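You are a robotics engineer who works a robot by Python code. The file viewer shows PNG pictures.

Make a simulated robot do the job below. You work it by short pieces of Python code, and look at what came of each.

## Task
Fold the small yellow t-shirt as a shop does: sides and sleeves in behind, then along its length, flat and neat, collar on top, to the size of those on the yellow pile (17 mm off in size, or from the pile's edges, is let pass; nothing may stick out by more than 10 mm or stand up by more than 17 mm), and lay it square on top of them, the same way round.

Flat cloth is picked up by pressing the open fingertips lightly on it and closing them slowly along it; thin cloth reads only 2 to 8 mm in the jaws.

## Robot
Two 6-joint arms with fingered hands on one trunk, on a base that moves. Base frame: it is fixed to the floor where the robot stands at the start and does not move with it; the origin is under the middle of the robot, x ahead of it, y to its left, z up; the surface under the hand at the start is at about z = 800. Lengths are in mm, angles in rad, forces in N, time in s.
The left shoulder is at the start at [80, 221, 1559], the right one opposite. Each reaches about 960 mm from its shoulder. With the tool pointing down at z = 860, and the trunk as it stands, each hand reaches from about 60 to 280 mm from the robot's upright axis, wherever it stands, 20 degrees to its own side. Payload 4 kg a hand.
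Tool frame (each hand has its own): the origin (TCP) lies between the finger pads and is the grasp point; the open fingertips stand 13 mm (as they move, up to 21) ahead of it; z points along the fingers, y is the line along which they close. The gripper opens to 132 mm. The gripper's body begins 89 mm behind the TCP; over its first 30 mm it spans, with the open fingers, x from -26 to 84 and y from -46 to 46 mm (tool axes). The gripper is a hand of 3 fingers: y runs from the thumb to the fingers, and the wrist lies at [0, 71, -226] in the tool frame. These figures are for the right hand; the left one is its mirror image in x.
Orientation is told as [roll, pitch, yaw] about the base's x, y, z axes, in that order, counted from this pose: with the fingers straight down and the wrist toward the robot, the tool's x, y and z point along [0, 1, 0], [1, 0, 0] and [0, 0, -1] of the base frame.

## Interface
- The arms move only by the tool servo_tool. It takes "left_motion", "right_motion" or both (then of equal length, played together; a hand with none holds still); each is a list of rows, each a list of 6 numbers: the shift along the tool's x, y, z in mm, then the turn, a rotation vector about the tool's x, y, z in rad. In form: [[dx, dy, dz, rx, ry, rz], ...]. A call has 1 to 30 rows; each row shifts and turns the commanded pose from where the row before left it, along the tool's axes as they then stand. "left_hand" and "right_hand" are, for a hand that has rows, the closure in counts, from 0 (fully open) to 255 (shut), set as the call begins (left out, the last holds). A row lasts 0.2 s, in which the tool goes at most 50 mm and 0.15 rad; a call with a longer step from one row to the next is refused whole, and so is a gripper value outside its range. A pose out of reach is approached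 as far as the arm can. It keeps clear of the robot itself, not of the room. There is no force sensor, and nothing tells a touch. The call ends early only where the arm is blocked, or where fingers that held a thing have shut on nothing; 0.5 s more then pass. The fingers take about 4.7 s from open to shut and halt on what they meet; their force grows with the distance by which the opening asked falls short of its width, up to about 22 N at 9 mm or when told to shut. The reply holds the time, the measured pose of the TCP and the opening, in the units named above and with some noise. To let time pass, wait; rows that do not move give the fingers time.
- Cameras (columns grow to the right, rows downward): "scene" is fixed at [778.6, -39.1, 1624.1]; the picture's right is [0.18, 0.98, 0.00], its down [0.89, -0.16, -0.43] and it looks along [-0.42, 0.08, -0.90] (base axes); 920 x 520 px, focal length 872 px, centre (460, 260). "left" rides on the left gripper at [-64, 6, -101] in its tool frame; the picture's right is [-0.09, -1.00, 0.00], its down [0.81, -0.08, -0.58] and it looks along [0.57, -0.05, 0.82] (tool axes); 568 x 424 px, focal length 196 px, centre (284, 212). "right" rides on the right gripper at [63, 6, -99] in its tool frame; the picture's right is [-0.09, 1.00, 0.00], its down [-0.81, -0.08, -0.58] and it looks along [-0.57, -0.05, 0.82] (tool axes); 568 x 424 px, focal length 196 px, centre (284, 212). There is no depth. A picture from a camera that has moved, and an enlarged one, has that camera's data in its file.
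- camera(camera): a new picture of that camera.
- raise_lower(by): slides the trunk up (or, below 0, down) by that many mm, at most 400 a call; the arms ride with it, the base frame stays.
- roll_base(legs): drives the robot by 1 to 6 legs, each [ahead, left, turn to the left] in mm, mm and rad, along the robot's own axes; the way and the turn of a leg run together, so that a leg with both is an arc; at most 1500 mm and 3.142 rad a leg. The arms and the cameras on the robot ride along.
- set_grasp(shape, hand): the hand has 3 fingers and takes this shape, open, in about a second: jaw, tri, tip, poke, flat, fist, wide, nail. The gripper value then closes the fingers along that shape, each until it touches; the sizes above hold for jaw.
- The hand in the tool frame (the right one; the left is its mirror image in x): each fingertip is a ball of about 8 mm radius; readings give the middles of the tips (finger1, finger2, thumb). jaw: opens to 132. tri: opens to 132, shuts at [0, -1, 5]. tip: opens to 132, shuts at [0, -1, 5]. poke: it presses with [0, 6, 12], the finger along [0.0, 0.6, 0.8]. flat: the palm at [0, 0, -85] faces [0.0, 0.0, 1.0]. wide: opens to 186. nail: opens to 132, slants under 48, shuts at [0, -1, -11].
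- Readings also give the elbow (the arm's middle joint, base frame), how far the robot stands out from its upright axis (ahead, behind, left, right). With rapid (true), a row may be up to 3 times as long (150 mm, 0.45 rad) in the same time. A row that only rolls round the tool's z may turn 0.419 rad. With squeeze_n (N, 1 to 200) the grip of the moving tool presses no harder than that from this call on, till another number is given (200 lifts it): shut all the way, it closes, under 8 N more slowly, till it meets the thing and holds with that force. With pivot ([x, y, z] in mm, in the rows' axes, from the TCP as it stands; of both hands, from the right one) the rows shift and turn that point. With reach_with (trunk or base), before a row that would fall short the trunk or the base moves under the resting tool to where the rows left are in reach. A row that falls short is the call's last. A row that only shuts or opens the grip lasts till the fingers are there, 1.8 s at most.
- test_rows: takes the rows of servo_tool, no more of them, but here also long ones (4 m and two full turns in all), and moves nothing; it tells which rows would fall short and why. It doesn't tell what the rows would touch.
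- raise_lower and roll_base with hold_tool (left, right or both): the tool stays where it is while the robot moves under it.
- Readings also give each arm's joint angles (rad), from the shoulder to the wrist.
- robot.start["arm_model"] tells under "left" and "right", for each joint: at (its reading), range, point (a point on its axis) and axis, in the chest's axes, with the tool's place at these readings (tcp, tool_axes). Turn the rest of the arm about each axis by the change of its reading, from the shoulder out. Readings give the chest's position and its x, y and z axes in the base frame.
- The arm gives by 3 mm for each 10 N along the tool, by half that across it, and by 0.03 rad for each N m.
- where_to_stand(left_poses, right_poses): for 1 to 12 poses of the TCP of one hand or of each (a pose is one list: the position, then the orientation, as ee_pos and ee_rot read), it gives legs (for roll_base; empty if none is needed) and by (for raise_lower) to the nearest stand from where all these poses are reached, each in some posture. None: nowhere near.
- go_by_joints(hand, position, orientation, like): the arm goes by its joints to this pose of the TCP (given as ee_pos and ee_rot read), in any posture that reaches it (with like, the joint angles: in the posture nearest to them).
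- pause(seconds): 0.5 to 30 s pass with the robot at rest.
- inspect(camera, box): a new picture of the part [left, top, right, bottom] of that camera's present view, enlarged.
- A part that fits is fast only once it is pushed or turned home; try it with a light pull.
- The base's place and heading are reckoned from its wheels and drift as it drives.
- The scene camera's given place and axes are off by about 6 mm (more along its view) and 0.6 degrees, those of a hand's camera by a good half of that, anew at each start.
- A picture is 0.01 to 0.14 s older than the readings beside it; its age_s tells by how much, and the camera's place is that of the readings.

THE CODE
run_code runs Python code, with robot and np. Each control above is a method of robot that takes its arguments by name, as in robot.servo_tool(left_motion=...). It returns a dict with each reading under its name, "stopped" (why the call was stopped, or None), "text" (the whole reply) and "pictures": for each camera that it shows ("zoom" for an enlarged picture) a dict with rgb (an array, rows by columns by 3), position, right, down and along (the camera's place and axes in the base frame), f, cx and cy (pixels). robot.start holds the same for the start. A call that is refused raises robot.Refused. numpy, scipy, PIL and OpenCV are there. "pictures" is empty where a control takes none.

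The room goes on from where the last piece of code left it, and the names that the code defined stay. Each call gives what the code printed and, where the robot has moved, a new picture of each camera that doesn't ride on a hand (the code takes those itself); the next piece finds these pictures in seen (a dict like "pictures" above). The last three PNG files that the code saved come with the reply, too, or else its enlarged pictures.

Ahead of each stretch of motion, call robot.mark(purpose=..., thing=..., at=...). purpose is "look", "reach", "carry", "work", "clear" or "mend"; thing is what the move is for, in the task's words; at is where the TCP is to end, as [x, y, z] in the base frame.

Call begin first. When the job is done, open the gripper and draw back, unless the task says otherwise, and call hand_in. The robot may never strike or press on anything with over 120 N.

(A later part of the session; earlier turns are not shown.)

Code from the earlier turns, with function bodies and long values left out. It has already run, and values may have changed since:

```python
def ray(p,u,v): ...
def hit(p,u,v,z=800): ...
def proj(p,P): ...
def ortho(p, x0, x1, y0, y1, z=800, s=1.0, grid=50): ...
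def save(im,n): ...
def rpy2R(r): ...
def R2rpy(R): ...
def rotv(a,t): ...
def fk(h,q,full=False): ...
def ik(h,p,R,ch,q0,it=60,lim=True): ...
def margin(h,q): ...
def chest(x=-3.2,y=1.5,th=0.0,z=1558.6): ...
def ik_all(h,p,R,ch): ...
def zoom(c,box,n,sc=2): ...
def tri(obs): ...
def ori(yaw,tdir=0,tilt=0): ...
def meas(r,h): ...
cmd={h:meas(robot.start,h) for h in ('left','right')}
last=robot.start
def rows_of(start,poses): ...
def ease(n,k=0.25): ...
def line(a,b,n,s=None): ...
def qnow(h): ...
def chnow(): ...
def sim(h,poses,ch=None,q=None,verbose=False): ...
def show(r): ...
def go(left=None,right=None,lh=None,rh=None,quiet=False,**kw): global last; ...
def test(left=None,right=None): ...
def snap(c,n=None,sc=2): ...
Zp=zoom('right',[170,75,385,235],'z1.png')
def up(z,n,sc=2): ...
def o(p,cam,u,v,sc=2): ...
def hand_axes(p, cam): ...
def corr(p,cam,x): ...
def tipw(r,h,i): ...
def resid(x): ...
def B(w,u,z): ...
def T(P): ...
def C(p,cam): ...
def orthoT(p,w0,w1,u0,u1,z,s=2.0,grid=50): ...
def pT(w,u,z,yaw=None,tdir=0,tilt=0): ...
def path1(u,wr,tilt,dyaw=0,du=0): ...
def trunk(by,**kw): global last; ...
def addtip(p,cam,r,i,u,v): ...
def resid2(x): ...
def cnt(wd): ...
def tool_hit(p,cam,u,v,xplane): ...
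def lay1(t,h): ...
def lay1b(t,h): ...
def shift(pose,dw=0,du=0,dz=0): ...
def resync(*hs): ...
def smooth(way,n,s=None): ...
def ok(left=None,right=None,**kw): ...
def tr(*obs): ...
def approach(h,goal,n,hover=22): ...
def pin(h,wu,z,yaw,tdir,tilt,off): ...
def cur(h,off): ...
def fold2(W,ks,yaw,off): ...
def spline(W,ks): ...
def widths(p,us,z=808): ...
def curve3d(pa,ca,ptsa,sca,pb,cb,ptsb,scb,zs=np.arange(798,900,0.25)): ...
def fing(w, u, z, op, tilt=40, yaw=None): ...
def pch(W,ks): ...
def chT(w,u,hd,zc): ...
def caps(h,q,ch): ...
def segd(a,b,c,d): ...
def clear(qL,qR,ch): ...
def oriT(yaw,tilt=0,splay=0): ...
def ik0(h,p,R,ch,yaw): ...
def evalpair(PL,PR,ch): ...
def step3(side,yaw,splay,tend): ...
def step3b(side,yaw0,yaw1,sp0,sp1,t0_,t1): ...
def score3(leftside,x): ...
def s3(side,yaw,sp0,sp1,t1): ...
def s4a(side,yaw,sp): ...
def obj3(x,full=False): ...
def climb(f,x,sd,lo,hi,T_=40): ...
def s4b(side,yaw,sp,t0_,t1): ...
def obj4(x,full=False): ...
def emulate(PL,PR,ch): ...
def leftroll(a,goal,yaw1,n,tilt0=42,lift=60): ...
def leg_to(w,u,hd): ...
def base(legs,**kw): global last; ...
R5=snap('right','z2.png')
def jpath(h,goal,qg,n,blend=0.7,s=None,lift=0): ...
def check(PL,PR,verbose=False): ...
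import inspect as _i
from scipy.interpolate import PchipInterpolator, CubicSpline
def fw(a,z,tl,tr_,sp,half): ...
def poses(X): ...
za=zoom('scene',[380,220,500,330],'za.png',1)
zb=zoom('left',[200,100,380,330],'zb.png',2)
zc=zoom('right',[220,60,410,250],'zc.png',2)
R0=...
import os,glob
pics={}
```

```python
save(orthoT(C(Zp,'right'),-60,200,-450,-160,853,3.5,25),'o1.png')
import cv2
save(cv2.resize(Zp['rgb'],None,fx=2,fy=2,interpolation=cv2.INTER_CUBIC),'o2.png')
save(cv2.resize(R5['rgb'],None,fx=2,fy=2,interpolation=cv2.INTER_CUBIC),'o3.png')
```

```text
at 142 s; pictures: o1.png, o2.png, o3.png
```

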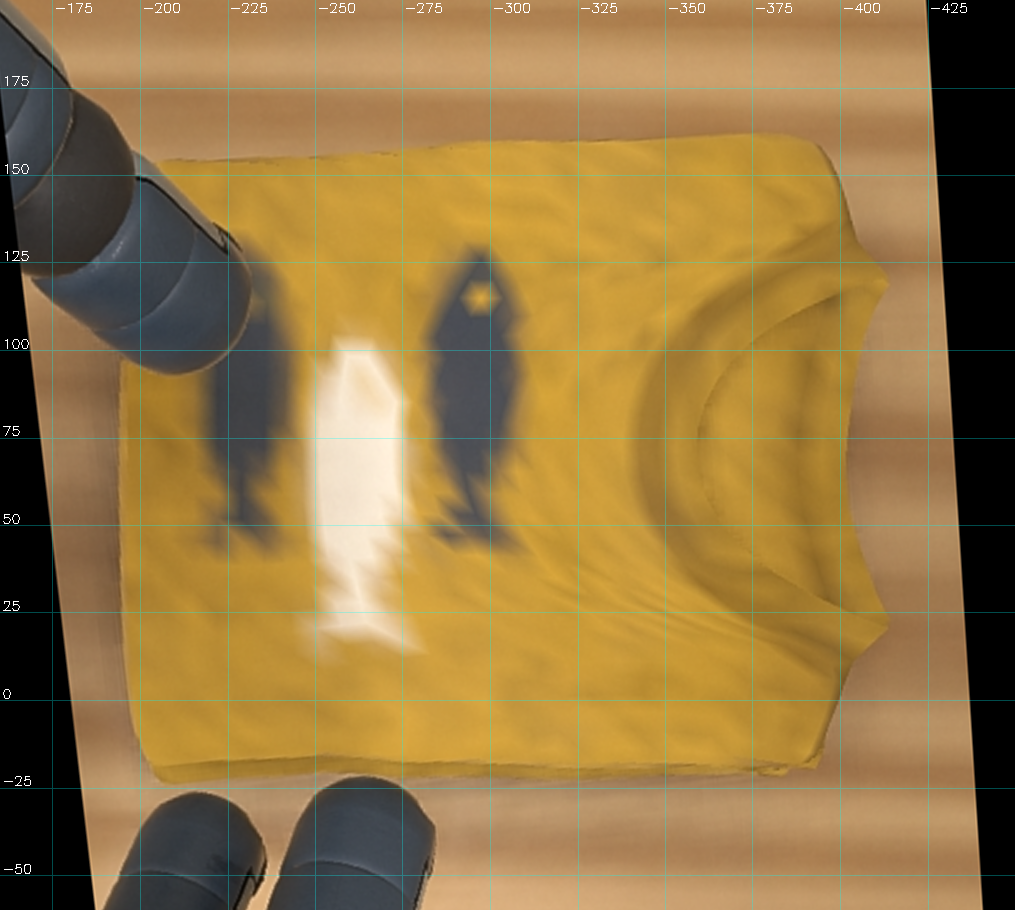

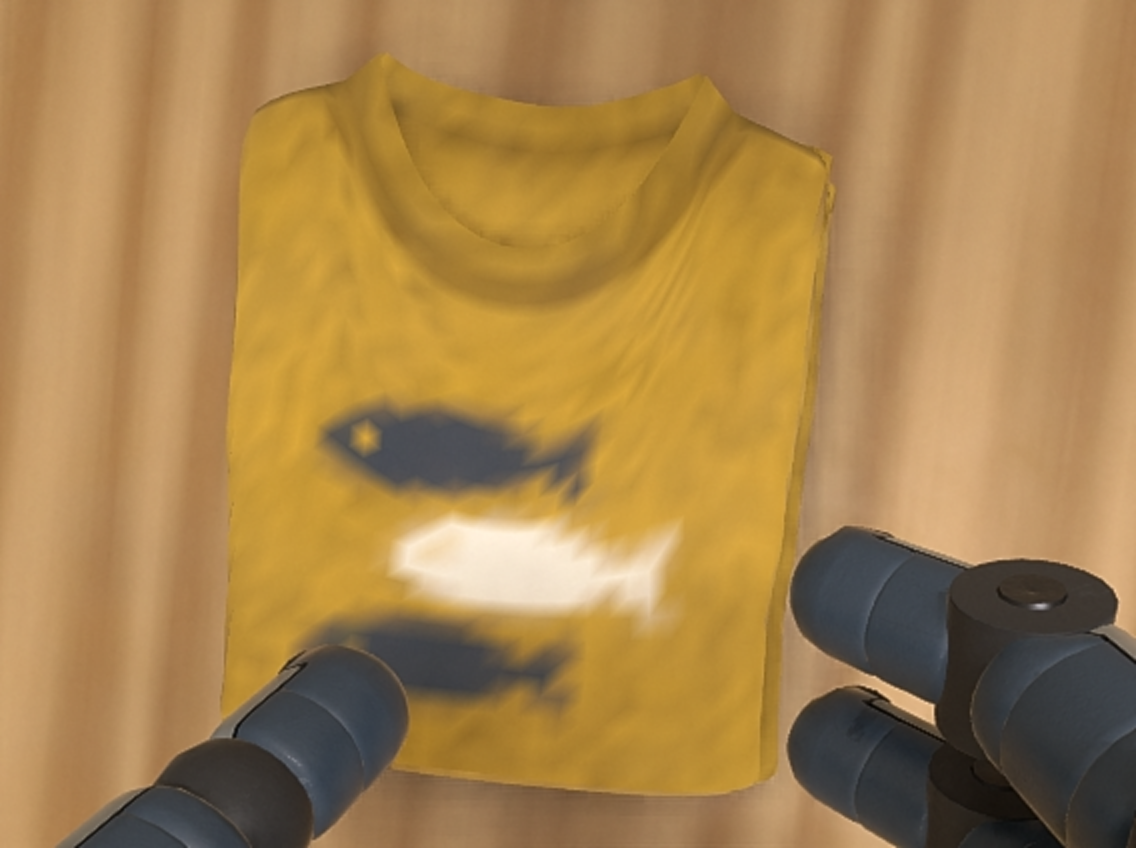

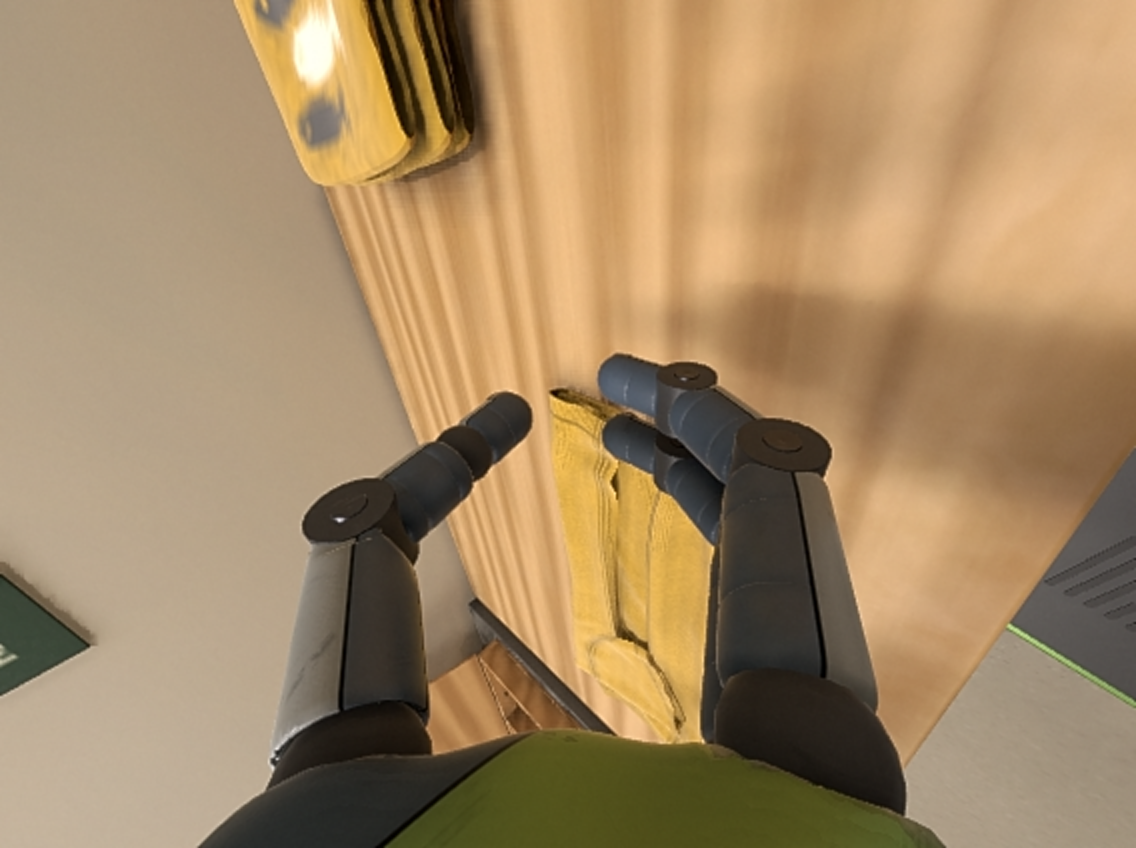

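```python
a0=np.array(fw(320,881,40,21,10,62)); a1=np.array(fw(354,846,42,23,10,62.5)); a1[2]-=2
X=np.array([a0+(a1-a0)*t for t in ease(6)])
PL,PR=poses(X)
check(PL,PR,True)
if ok(PL,PR):
    robot.mark(purpose='work',thing='small yellow t-shirt: fold along its length',at=[float(x) for x in PL[-1][0]])
    r=go(PL,PR)
    z=zoom('scene',[280,190,580,480],'z.png',1)
    save(orthoT(C(z,'scene'),-240,20,130,430,815,4,25),'o.png')
    pl=snap('left','l.png'); pr=snap('right','r.png')
```

```text
clear [-82, -83, -84, -80, -65, -75] margin -0.02 step 1.31 bad [0, 1, 2, 3, 4, 5]
too long left_motion 10.344270210312283 1.6601638413370474
at 142 s; pictures: none, as the robot has not moved
```

```python
import types
used=set()
def names(co):
    s_=set(co.co_names)
    for c_ in co.co_consts:
        if hasattr(c_,'co_names'): s_|=names(c_)
    return s_
for k_,v_ in list(globals().items()):
    if isinstance(v_,types.FunctionType) and v_.__globals__ is globals():
        g_=[x for x in names(v_.__code__) if x in globals() and not isinstance(globals()[x],(types.FunctionType,types.ModuleType,type))]
        if g_: print(k_,g_)
print(R0)
```

```text
rpy2R ['R0']
R2rpy ['R0']
fk ['MD']
ik ['MD']
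margin ['MD']
zoom ['robot']
ori ['D', 'R0']
qnow ['last', 'IDX']
chnow ['last']
show ['IDX', 'cmd']
go ['last', 'robot', 'cmd']
test ['robot', 'cmd']
snap ['robot']
resid ['hts', 'LM']
B ['eu', 'ew', 'O']
T ['eu', 'ew', 'O']
C ['XC']
orthoT ['eu', 'O', 'ew']
pT ['TH', 'YW']
path1 ['YW']
trunk ['last', 'robot', 'cmd']
addtip ['TIPS']
resid2 ['TIPS']
tool_hit ['last']
lay1 ['YW']
lay1b ['ew']
shift ['ew', 'eu']
resync ['last', 'cmd']
ok ['robot', 'cmd']
approach ['cmd']
pin ['TH']
cur ['ax_n', 'cmd', 'A0', 'ax_a']
fold2 ['ax_n', 'A0', 'ax_a']
fing ['YW']
chT ['TH', 'D']
oriT ['D', 'R0', 'TH', 'eu', 'ew']
climb ['rng']
leftroll ['TH']
leg_to ['last', 'D', 'TH']
base ['last', 'robot', 'TH']
jpath ['cmd']
[[ 0.97 -0.09  0.23]
 [-0.01 -0.95 -0.32]
 [ 0.25  0.3  -0.92]]
at 142 s; pictures: none, as the robot has not moved
```

```python
R0=np.array([[0,1,0],[1,0,0],[0,0,-1]],float).T
e_=np.abs(oriT(102,40,-10)-cmd['left'][1]).max()+np.abs(oriT(-105,21,10)-cmd['right'][1]).max()
print(e_)
assert e_<1e-6
PL,PR=poses(X)
check(PL,PR,True)
if ok(PL,PR):
    robot.mark(purpose='work',thing='small yellow t-shirt: fold along its length',at=[float(x) for x in PL[-1][0]])
    r=go(PL,PR)
    z=zoom('scene',[280,190,580,480],'z.png',1)
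    save(orthoT(C(z,'scene'),-240,20,130,430,815,4,25),'o.png')
    pl=snap('left','l.png'); pr=snap('right','r.png')
```

```text
0.0
clear [41, 42, 42, 43, 43, 43] margin 0.38 step 0.04 bad []
left pos [535.   71.7 846.3] err [-0.02 -1.39  0.3 ] rot err [-0.0, -0.001, 0.004] w 0.0 q [ 0.39  0.13  1.32  1.41 -1.63  1.71]
right pos [412.2  57.2 846.3] err [ 1.38 -0.25  0.3 ] rot err [0.003, 0.002, -0.004] w 0.0 q [-0.98  0.19  1.56  0.04 -1.32  2.38]
t 144.0 stopped None chest [6.6, -40.4, 1412.9] base [4.9, -39.9, -0.134]
at 146 s; pictures: scene, o.png, l.png, r.png
```

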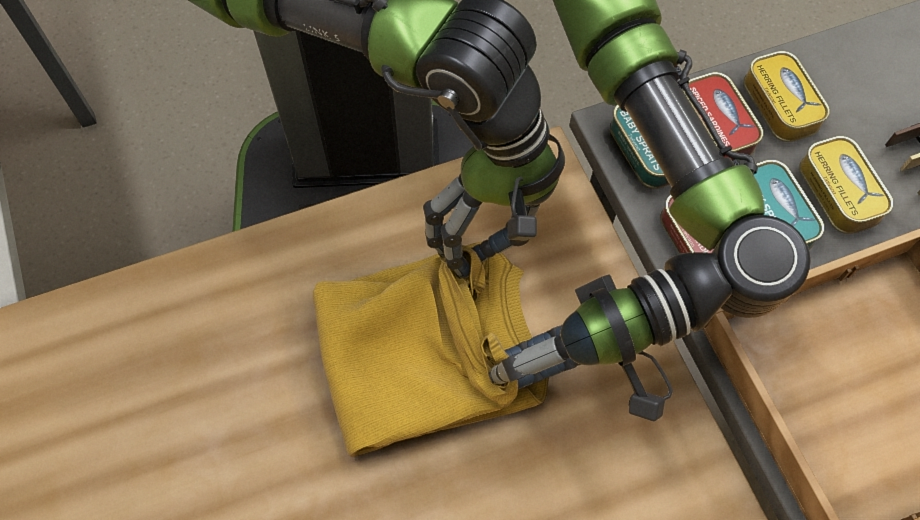

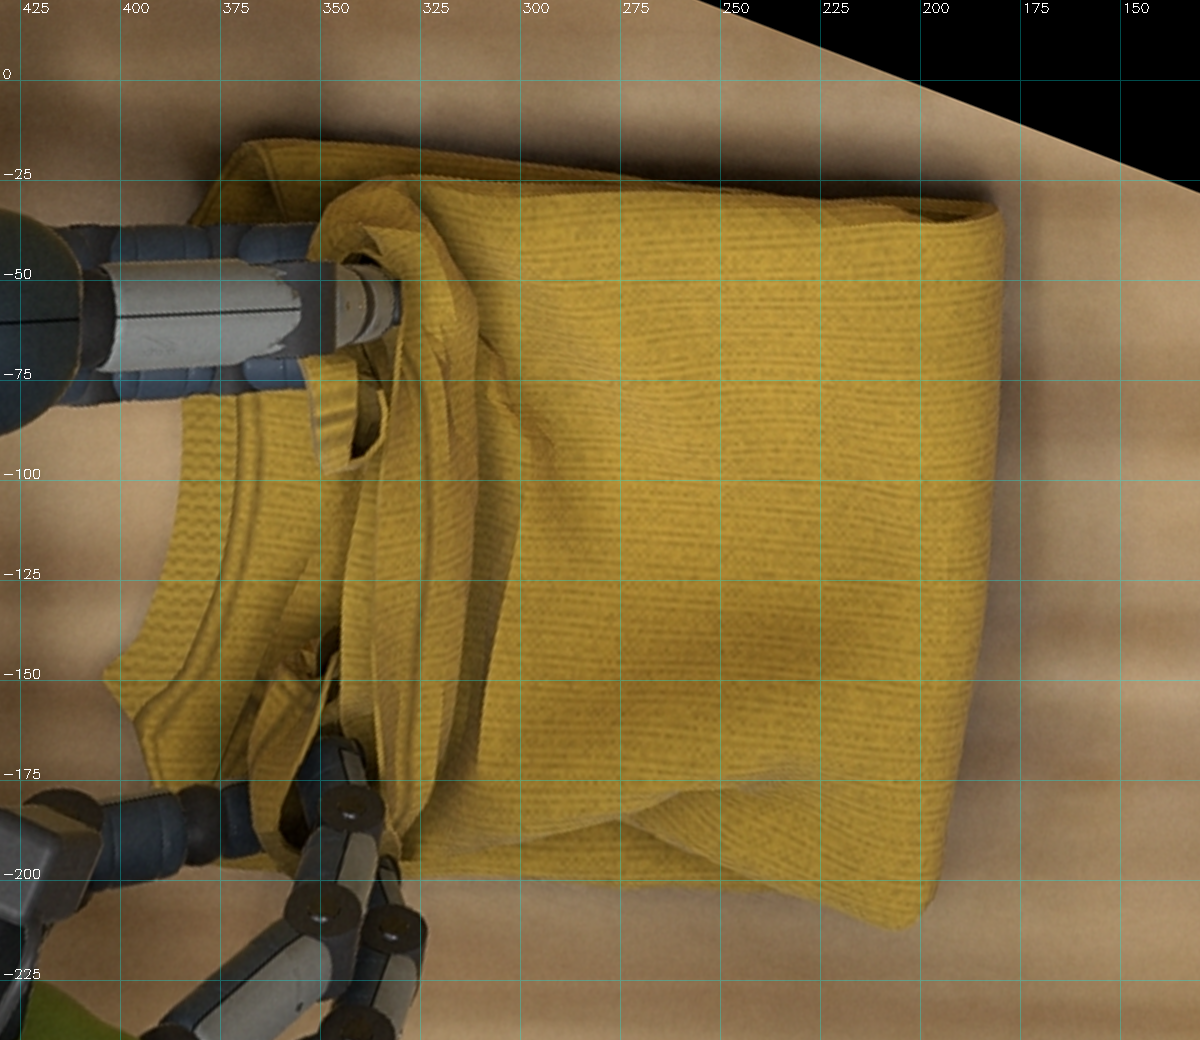

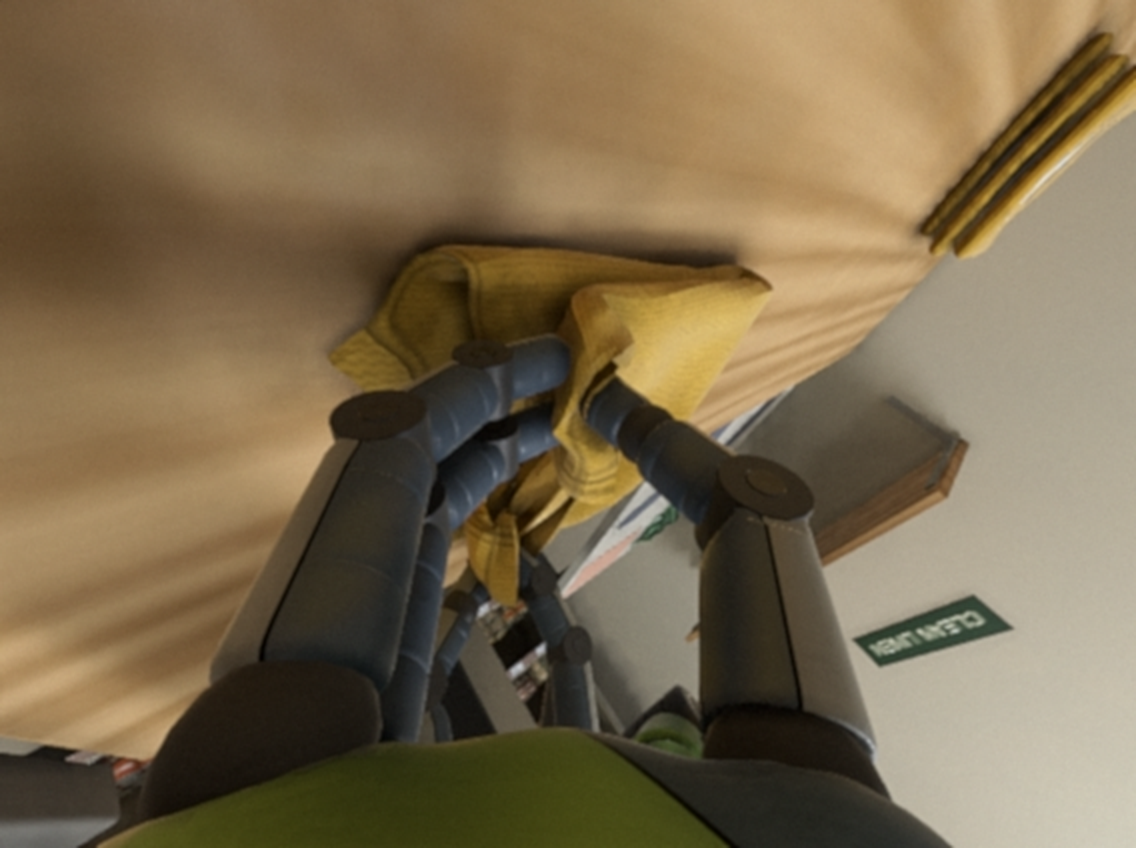

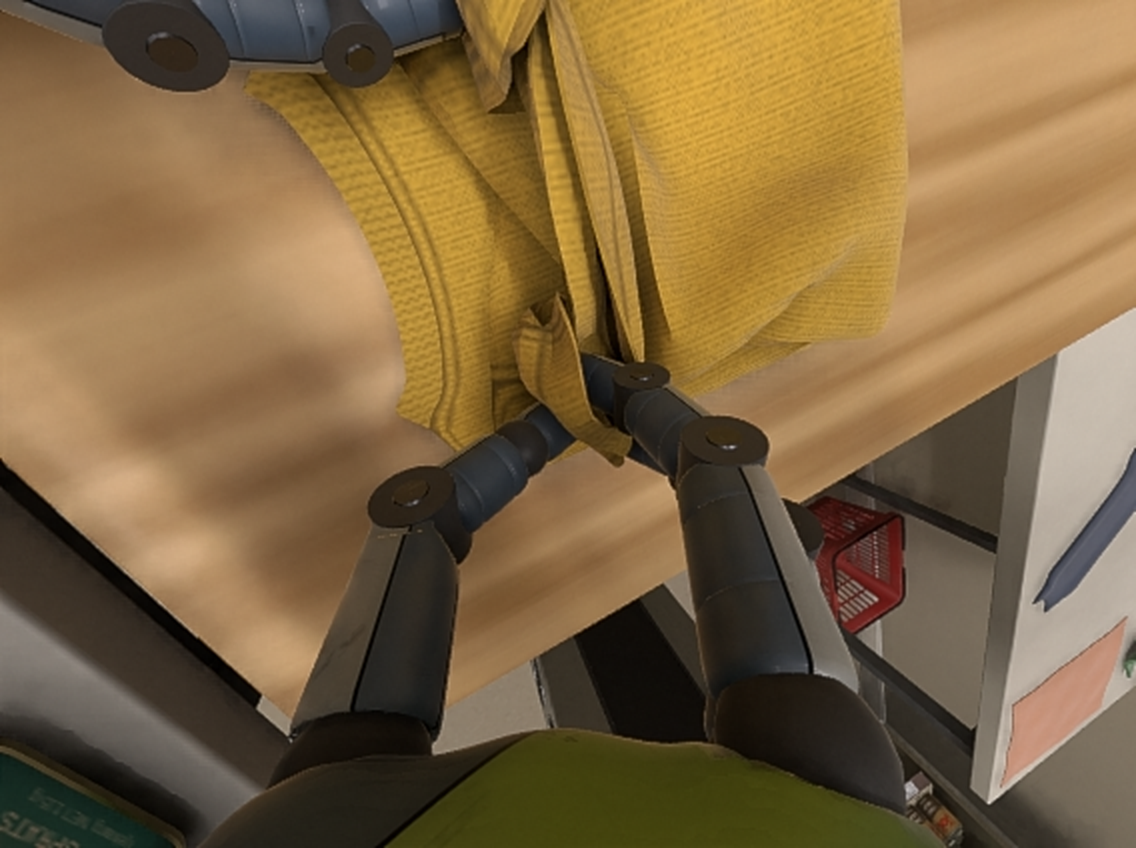

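```python
za=zoom('scene',[400,230,560,420],'za.png',2)
zc=zoom('right',[230,0,400,200],'zc.png',2)
zb=zoom('left',[230,110,400,310],'zb.png',2)
```

```text
at 152 s; pictures: za.png, zc.png, zb.png
```

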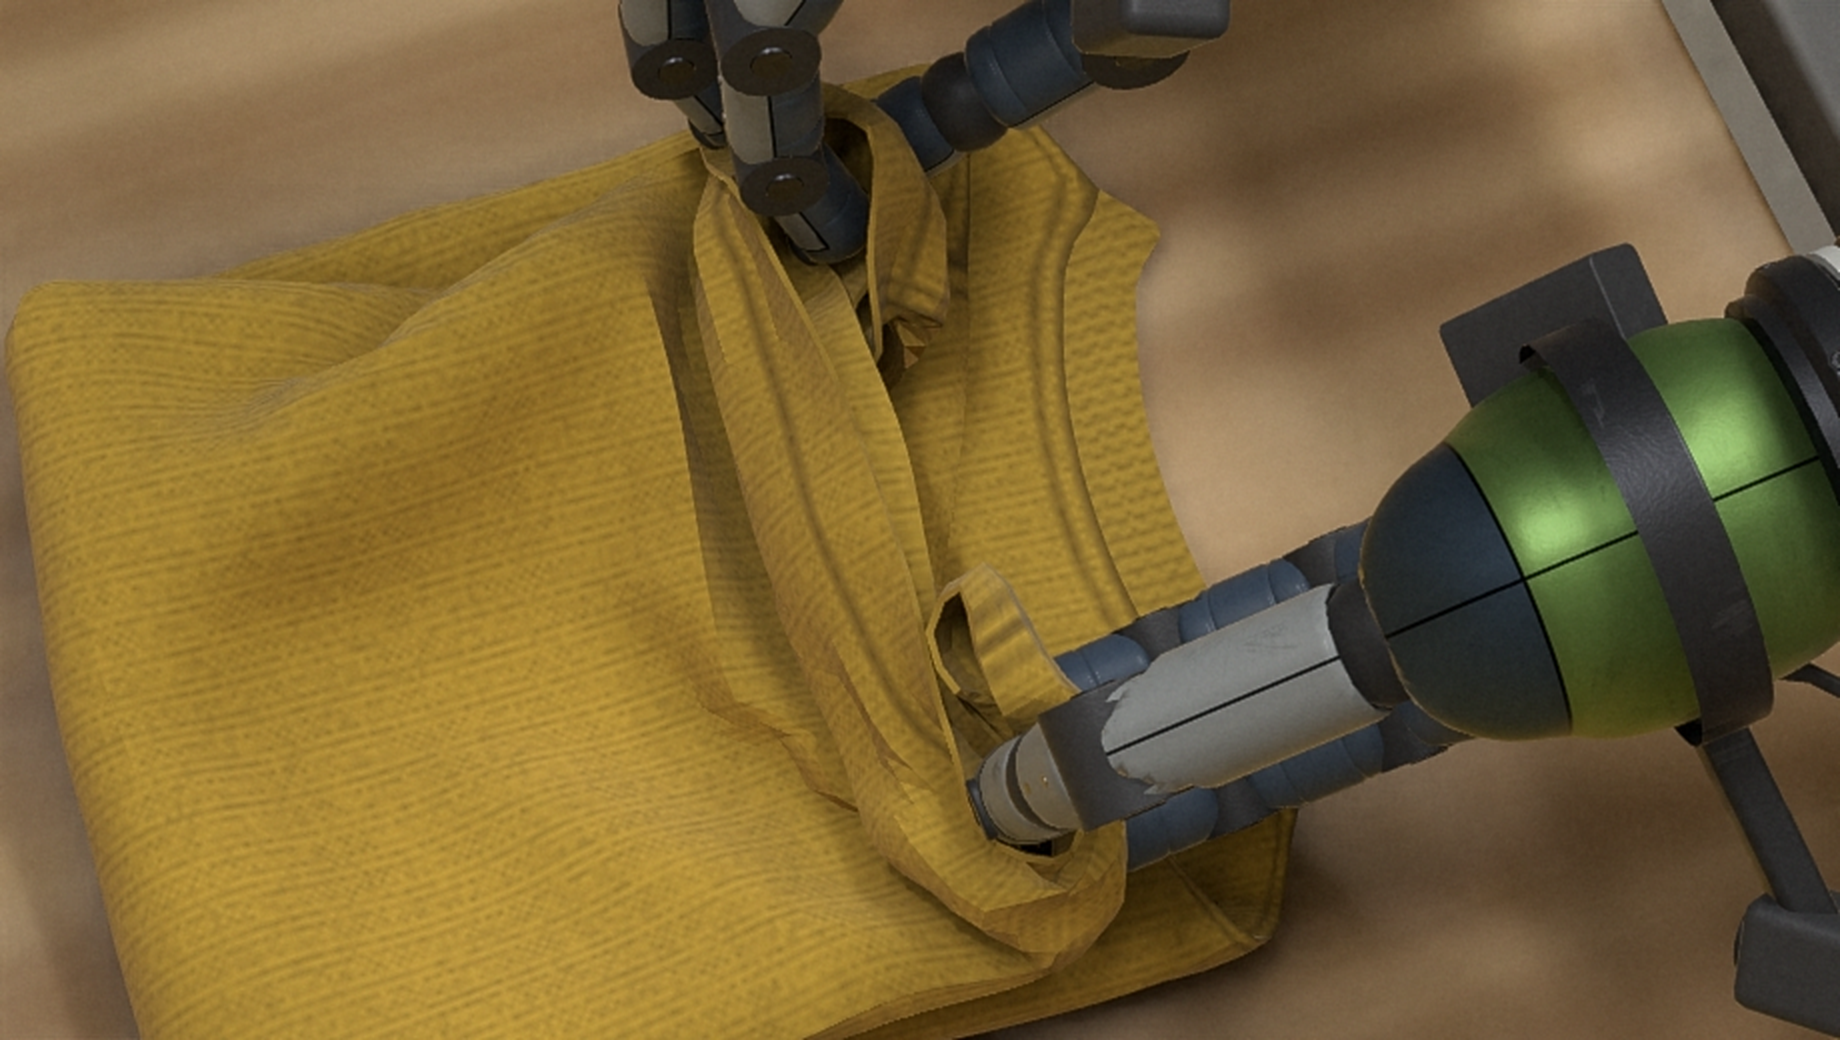

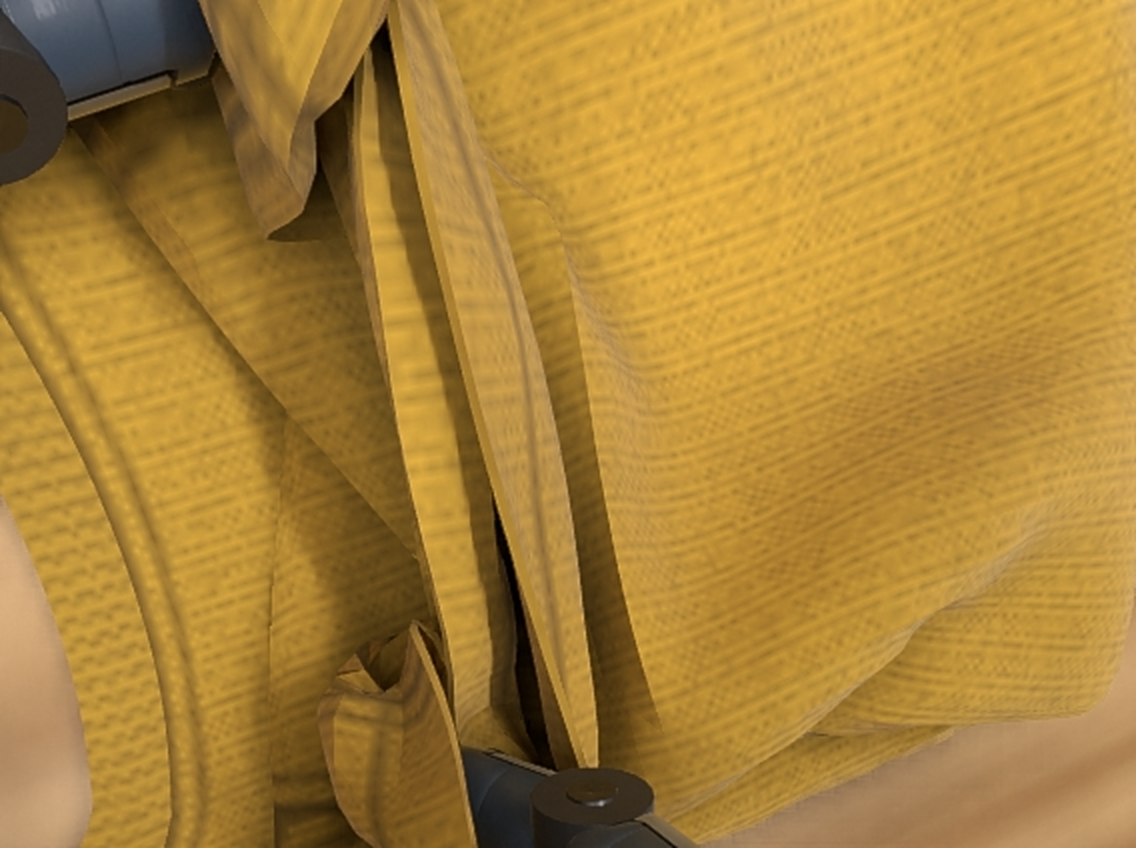

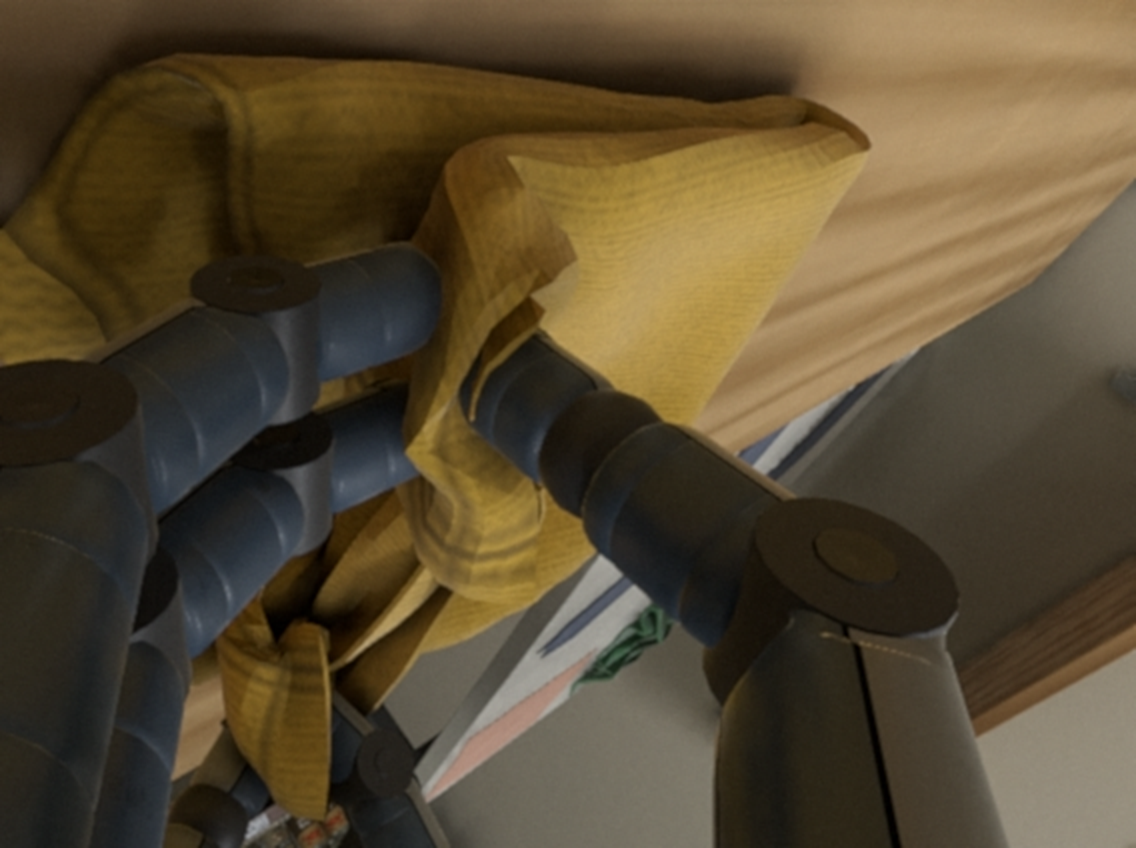

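```python
zs_=np.arange(805,900,0.25)
print('crest');curve3d(za,'scene',[(652,295),(675,390),(700,500),(712,620)],2,zc,'right',[(665,740),(630,620),(600,480),(575,310),(560,230)],2,zs_)
print('hem front');curve3d(za,'scene',[(780,260),(820,340),(860,430),(900,550),(930,670)],2,zc,'right',[(590,765),(530,600),(480,450),(430,220),(392,20)],2,zs_)
print('hem stitch');curve3d(za,'scene',[(740,260),(770,360),(800,460),(835,570),(885,690)],2,zc,'right',[(565,720),(535,560),(535,440),(525,330),(490,210),(460,110),(425,10)],2,zs_)
print('hem back');curve3d(za,'scene',[(850,290),(880,370),(905,440),(920,530),(935,590)],2,zc,'right',[(455,720),(440,630),(418,560),(395,400),(370,250),(360,120)],2,zs_)
print('fold');curve3d(za,'scene',[(10,350),(25,500),(45,690),(90,880),(135,1030)],2,zc,'right',[(1090,712),(1120,660),(1133,560),(1136,300),(1136,20)],2,zs_)
for h_ in('left','right'):
    Pa,Ra=cmd[h_]
    print(h_,np.round(T(Pa),1),[np.round(T(Pa+Ra@np.array(t)),1) for t in last[h_+'_fingertips']])
```

```text
crest
[-160.2  308.1  837.8] 0.3
[-142.9  306.   833.8] 0.3
[-122.5  303.2  830.8] 0.4
[-102.4  297.8  825.2] 0.2
hem front
[-151.7  329.6  853.5] 0.4
[-134.7  330.6  853.8] 0.4
[-116.3  331.   853.5] 0.3
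[-92.6 329.2 854.5] 0.4
[-72.7 327.  847.5] 14.8
hem stitch
[-159.2  324.8  842. ] 9.0
[-139.6  323.1  840.2] 0.2
[-117.3  320.2  846.8] 0.1
[-95.7 318.4 847.5] 0.2
[-72.9 318.8 845.2] 0.4
hem back
[-147.3  341.4  840.2] 0.1
[-129.6  340.2  843.2] 0.1
[-113.9  338.7  847.8] 0.4
[-97.6 335.1 846.5] 0.1
[-85.2 332.8 850. ] 0.2
fold
[-194.4  196.7  831. ] 0.3
[-166.1  190.7  829.5] 0.5
[-132.3  183.3  825.2] 0.4
[-96.9 180.3 823.5] 0.5
[-73.2 179.1 808.8] 54.0
left [-46.6 349.7 846. ] [array([-37.8, 351.3, 835.3]), array([-60.3, 348.4, 842.4]), array([-45. , 338.1, 850.6])]
right [-171.6  356.3  846. ] [array([-160.4,  344.4,  844.4]), array([-187.8,  335.4,  847.5]), array([-170.6,  355.6,  843.6])]
at 152 s; pictures: none, as the robot has not moved
```

```python
def relpath(keys,n,s=None):
    K=np.array(keys,float); t=K[:,0]
    f_=PchipInterpolator(t,K[:,1:])
    return f_(np.arange(1,n+1))
# row, du, dz, dtilt
KL=relpath([[0,0,0,0],[4,7,4,0],[7,25,7,0],[10,46,17,-2],[13,56,50,-6]],13)
KR=relpath([[0,0,0,0],[4,9,-1,0],[7,26,1,0],[10,45,12,0],[13,52,48,-2]],13)
aL=T(cmd['left'][0]); aR=T(cmd['right'][0])
PL=[(B(aL[0]+0.06*k[0],aL[1]+k[0],aL[2]+k[1]),oriT(102,42+k[2],-10)) for k in KL]
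PR=[(B(aR[0]+0.06*k[0],aR[1]+k[0],aR[2]+k[1]),oriT(-105,23+k[2],10)) for k in KR]
check(PL,PR,True)
print(cnt(22))
if ok(PL,PR):
    robot.mark(purpose='clear',thing='small yellow t-shirt: let go of the hem',at=[float(x) for x in PL[-1][0]])
    r=go(PL,PR,lh=cnt(22),rh=cnt(22))
    z=zoom('scene',[280,190,580,480],'z.png',1)
    save(orthoT(C(z,'scene'),-240,20,150,450,820,4,25),'o.png')
    pl=snap('left','l.png'); pr=snap('right','r.png')
```

```text
clear [43, 42, 41, 39, 38, 35, 33, 30, 26, 23, 20, 18, 17] margin 0.24 step 0.06 bad []
212
left pos [528.9 127.3 896.1] err [ 0.49 -1.5   0.1 ] rot err [-0.002, -0.004, -0.001] w 21.3 q [ 0.48  0.13  1.52  1.32 -1.76  1.88]
right pos [405.7 108.9 893.7] err [ 1.02 -0.28 -0.3 ] rot err [-0.002, 0.005, -0.003] w 23.1 q [-1.05  0.29  1.57  0.04 -1.41  2.46]
t 159.0 stopped None chest [6.6, -39.9, 1412.9] base [4.9, -39.9, -0.134]
at 159 s; pictures: scene, o.png, l.png, r.png
```

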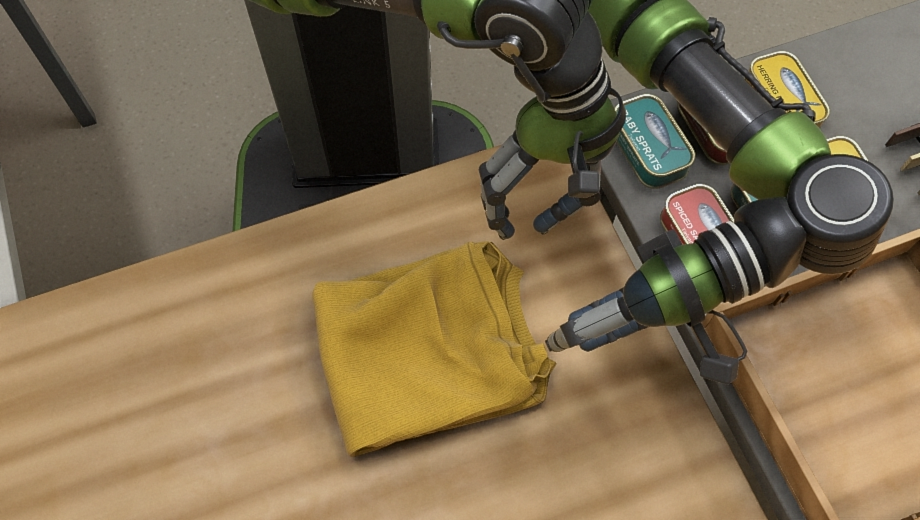

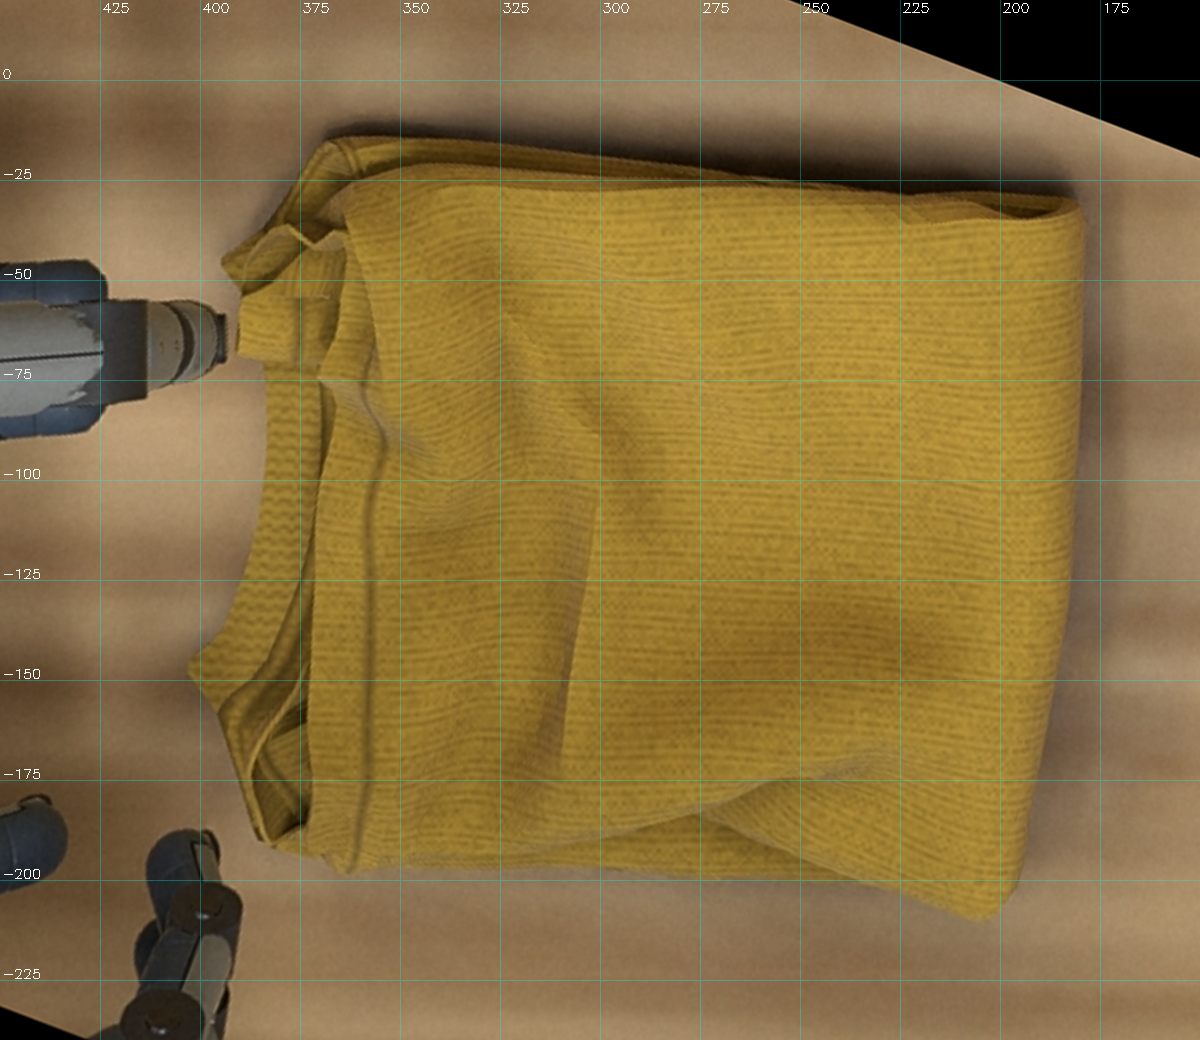

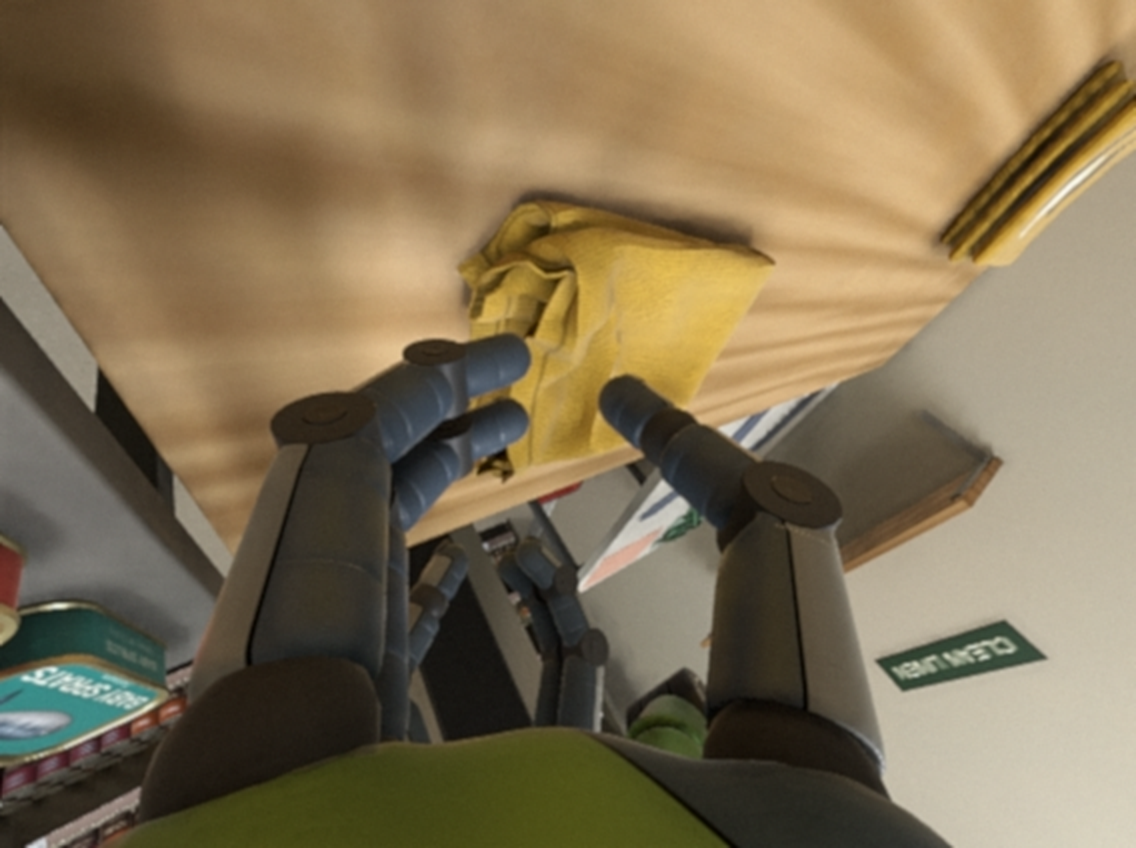

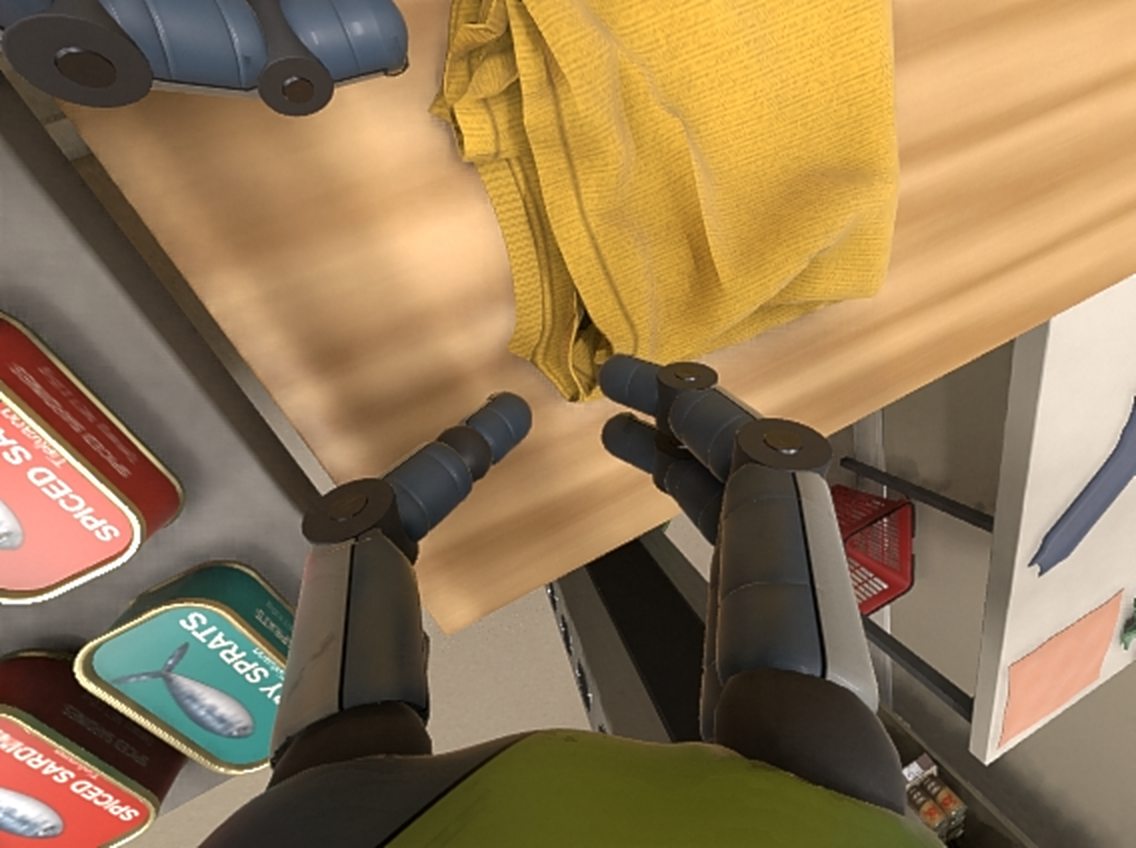

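```python
za=zoom('scene',[300,225,570,470],'za.png',2)
zc=zoom('right',[200,0,470,215],'zc.png',2)
zb=zoom('left',[215,85,405,250],'zb.png',2)
```

```text
at 159 s; pictures: za.png, zc.png, zb.png
```

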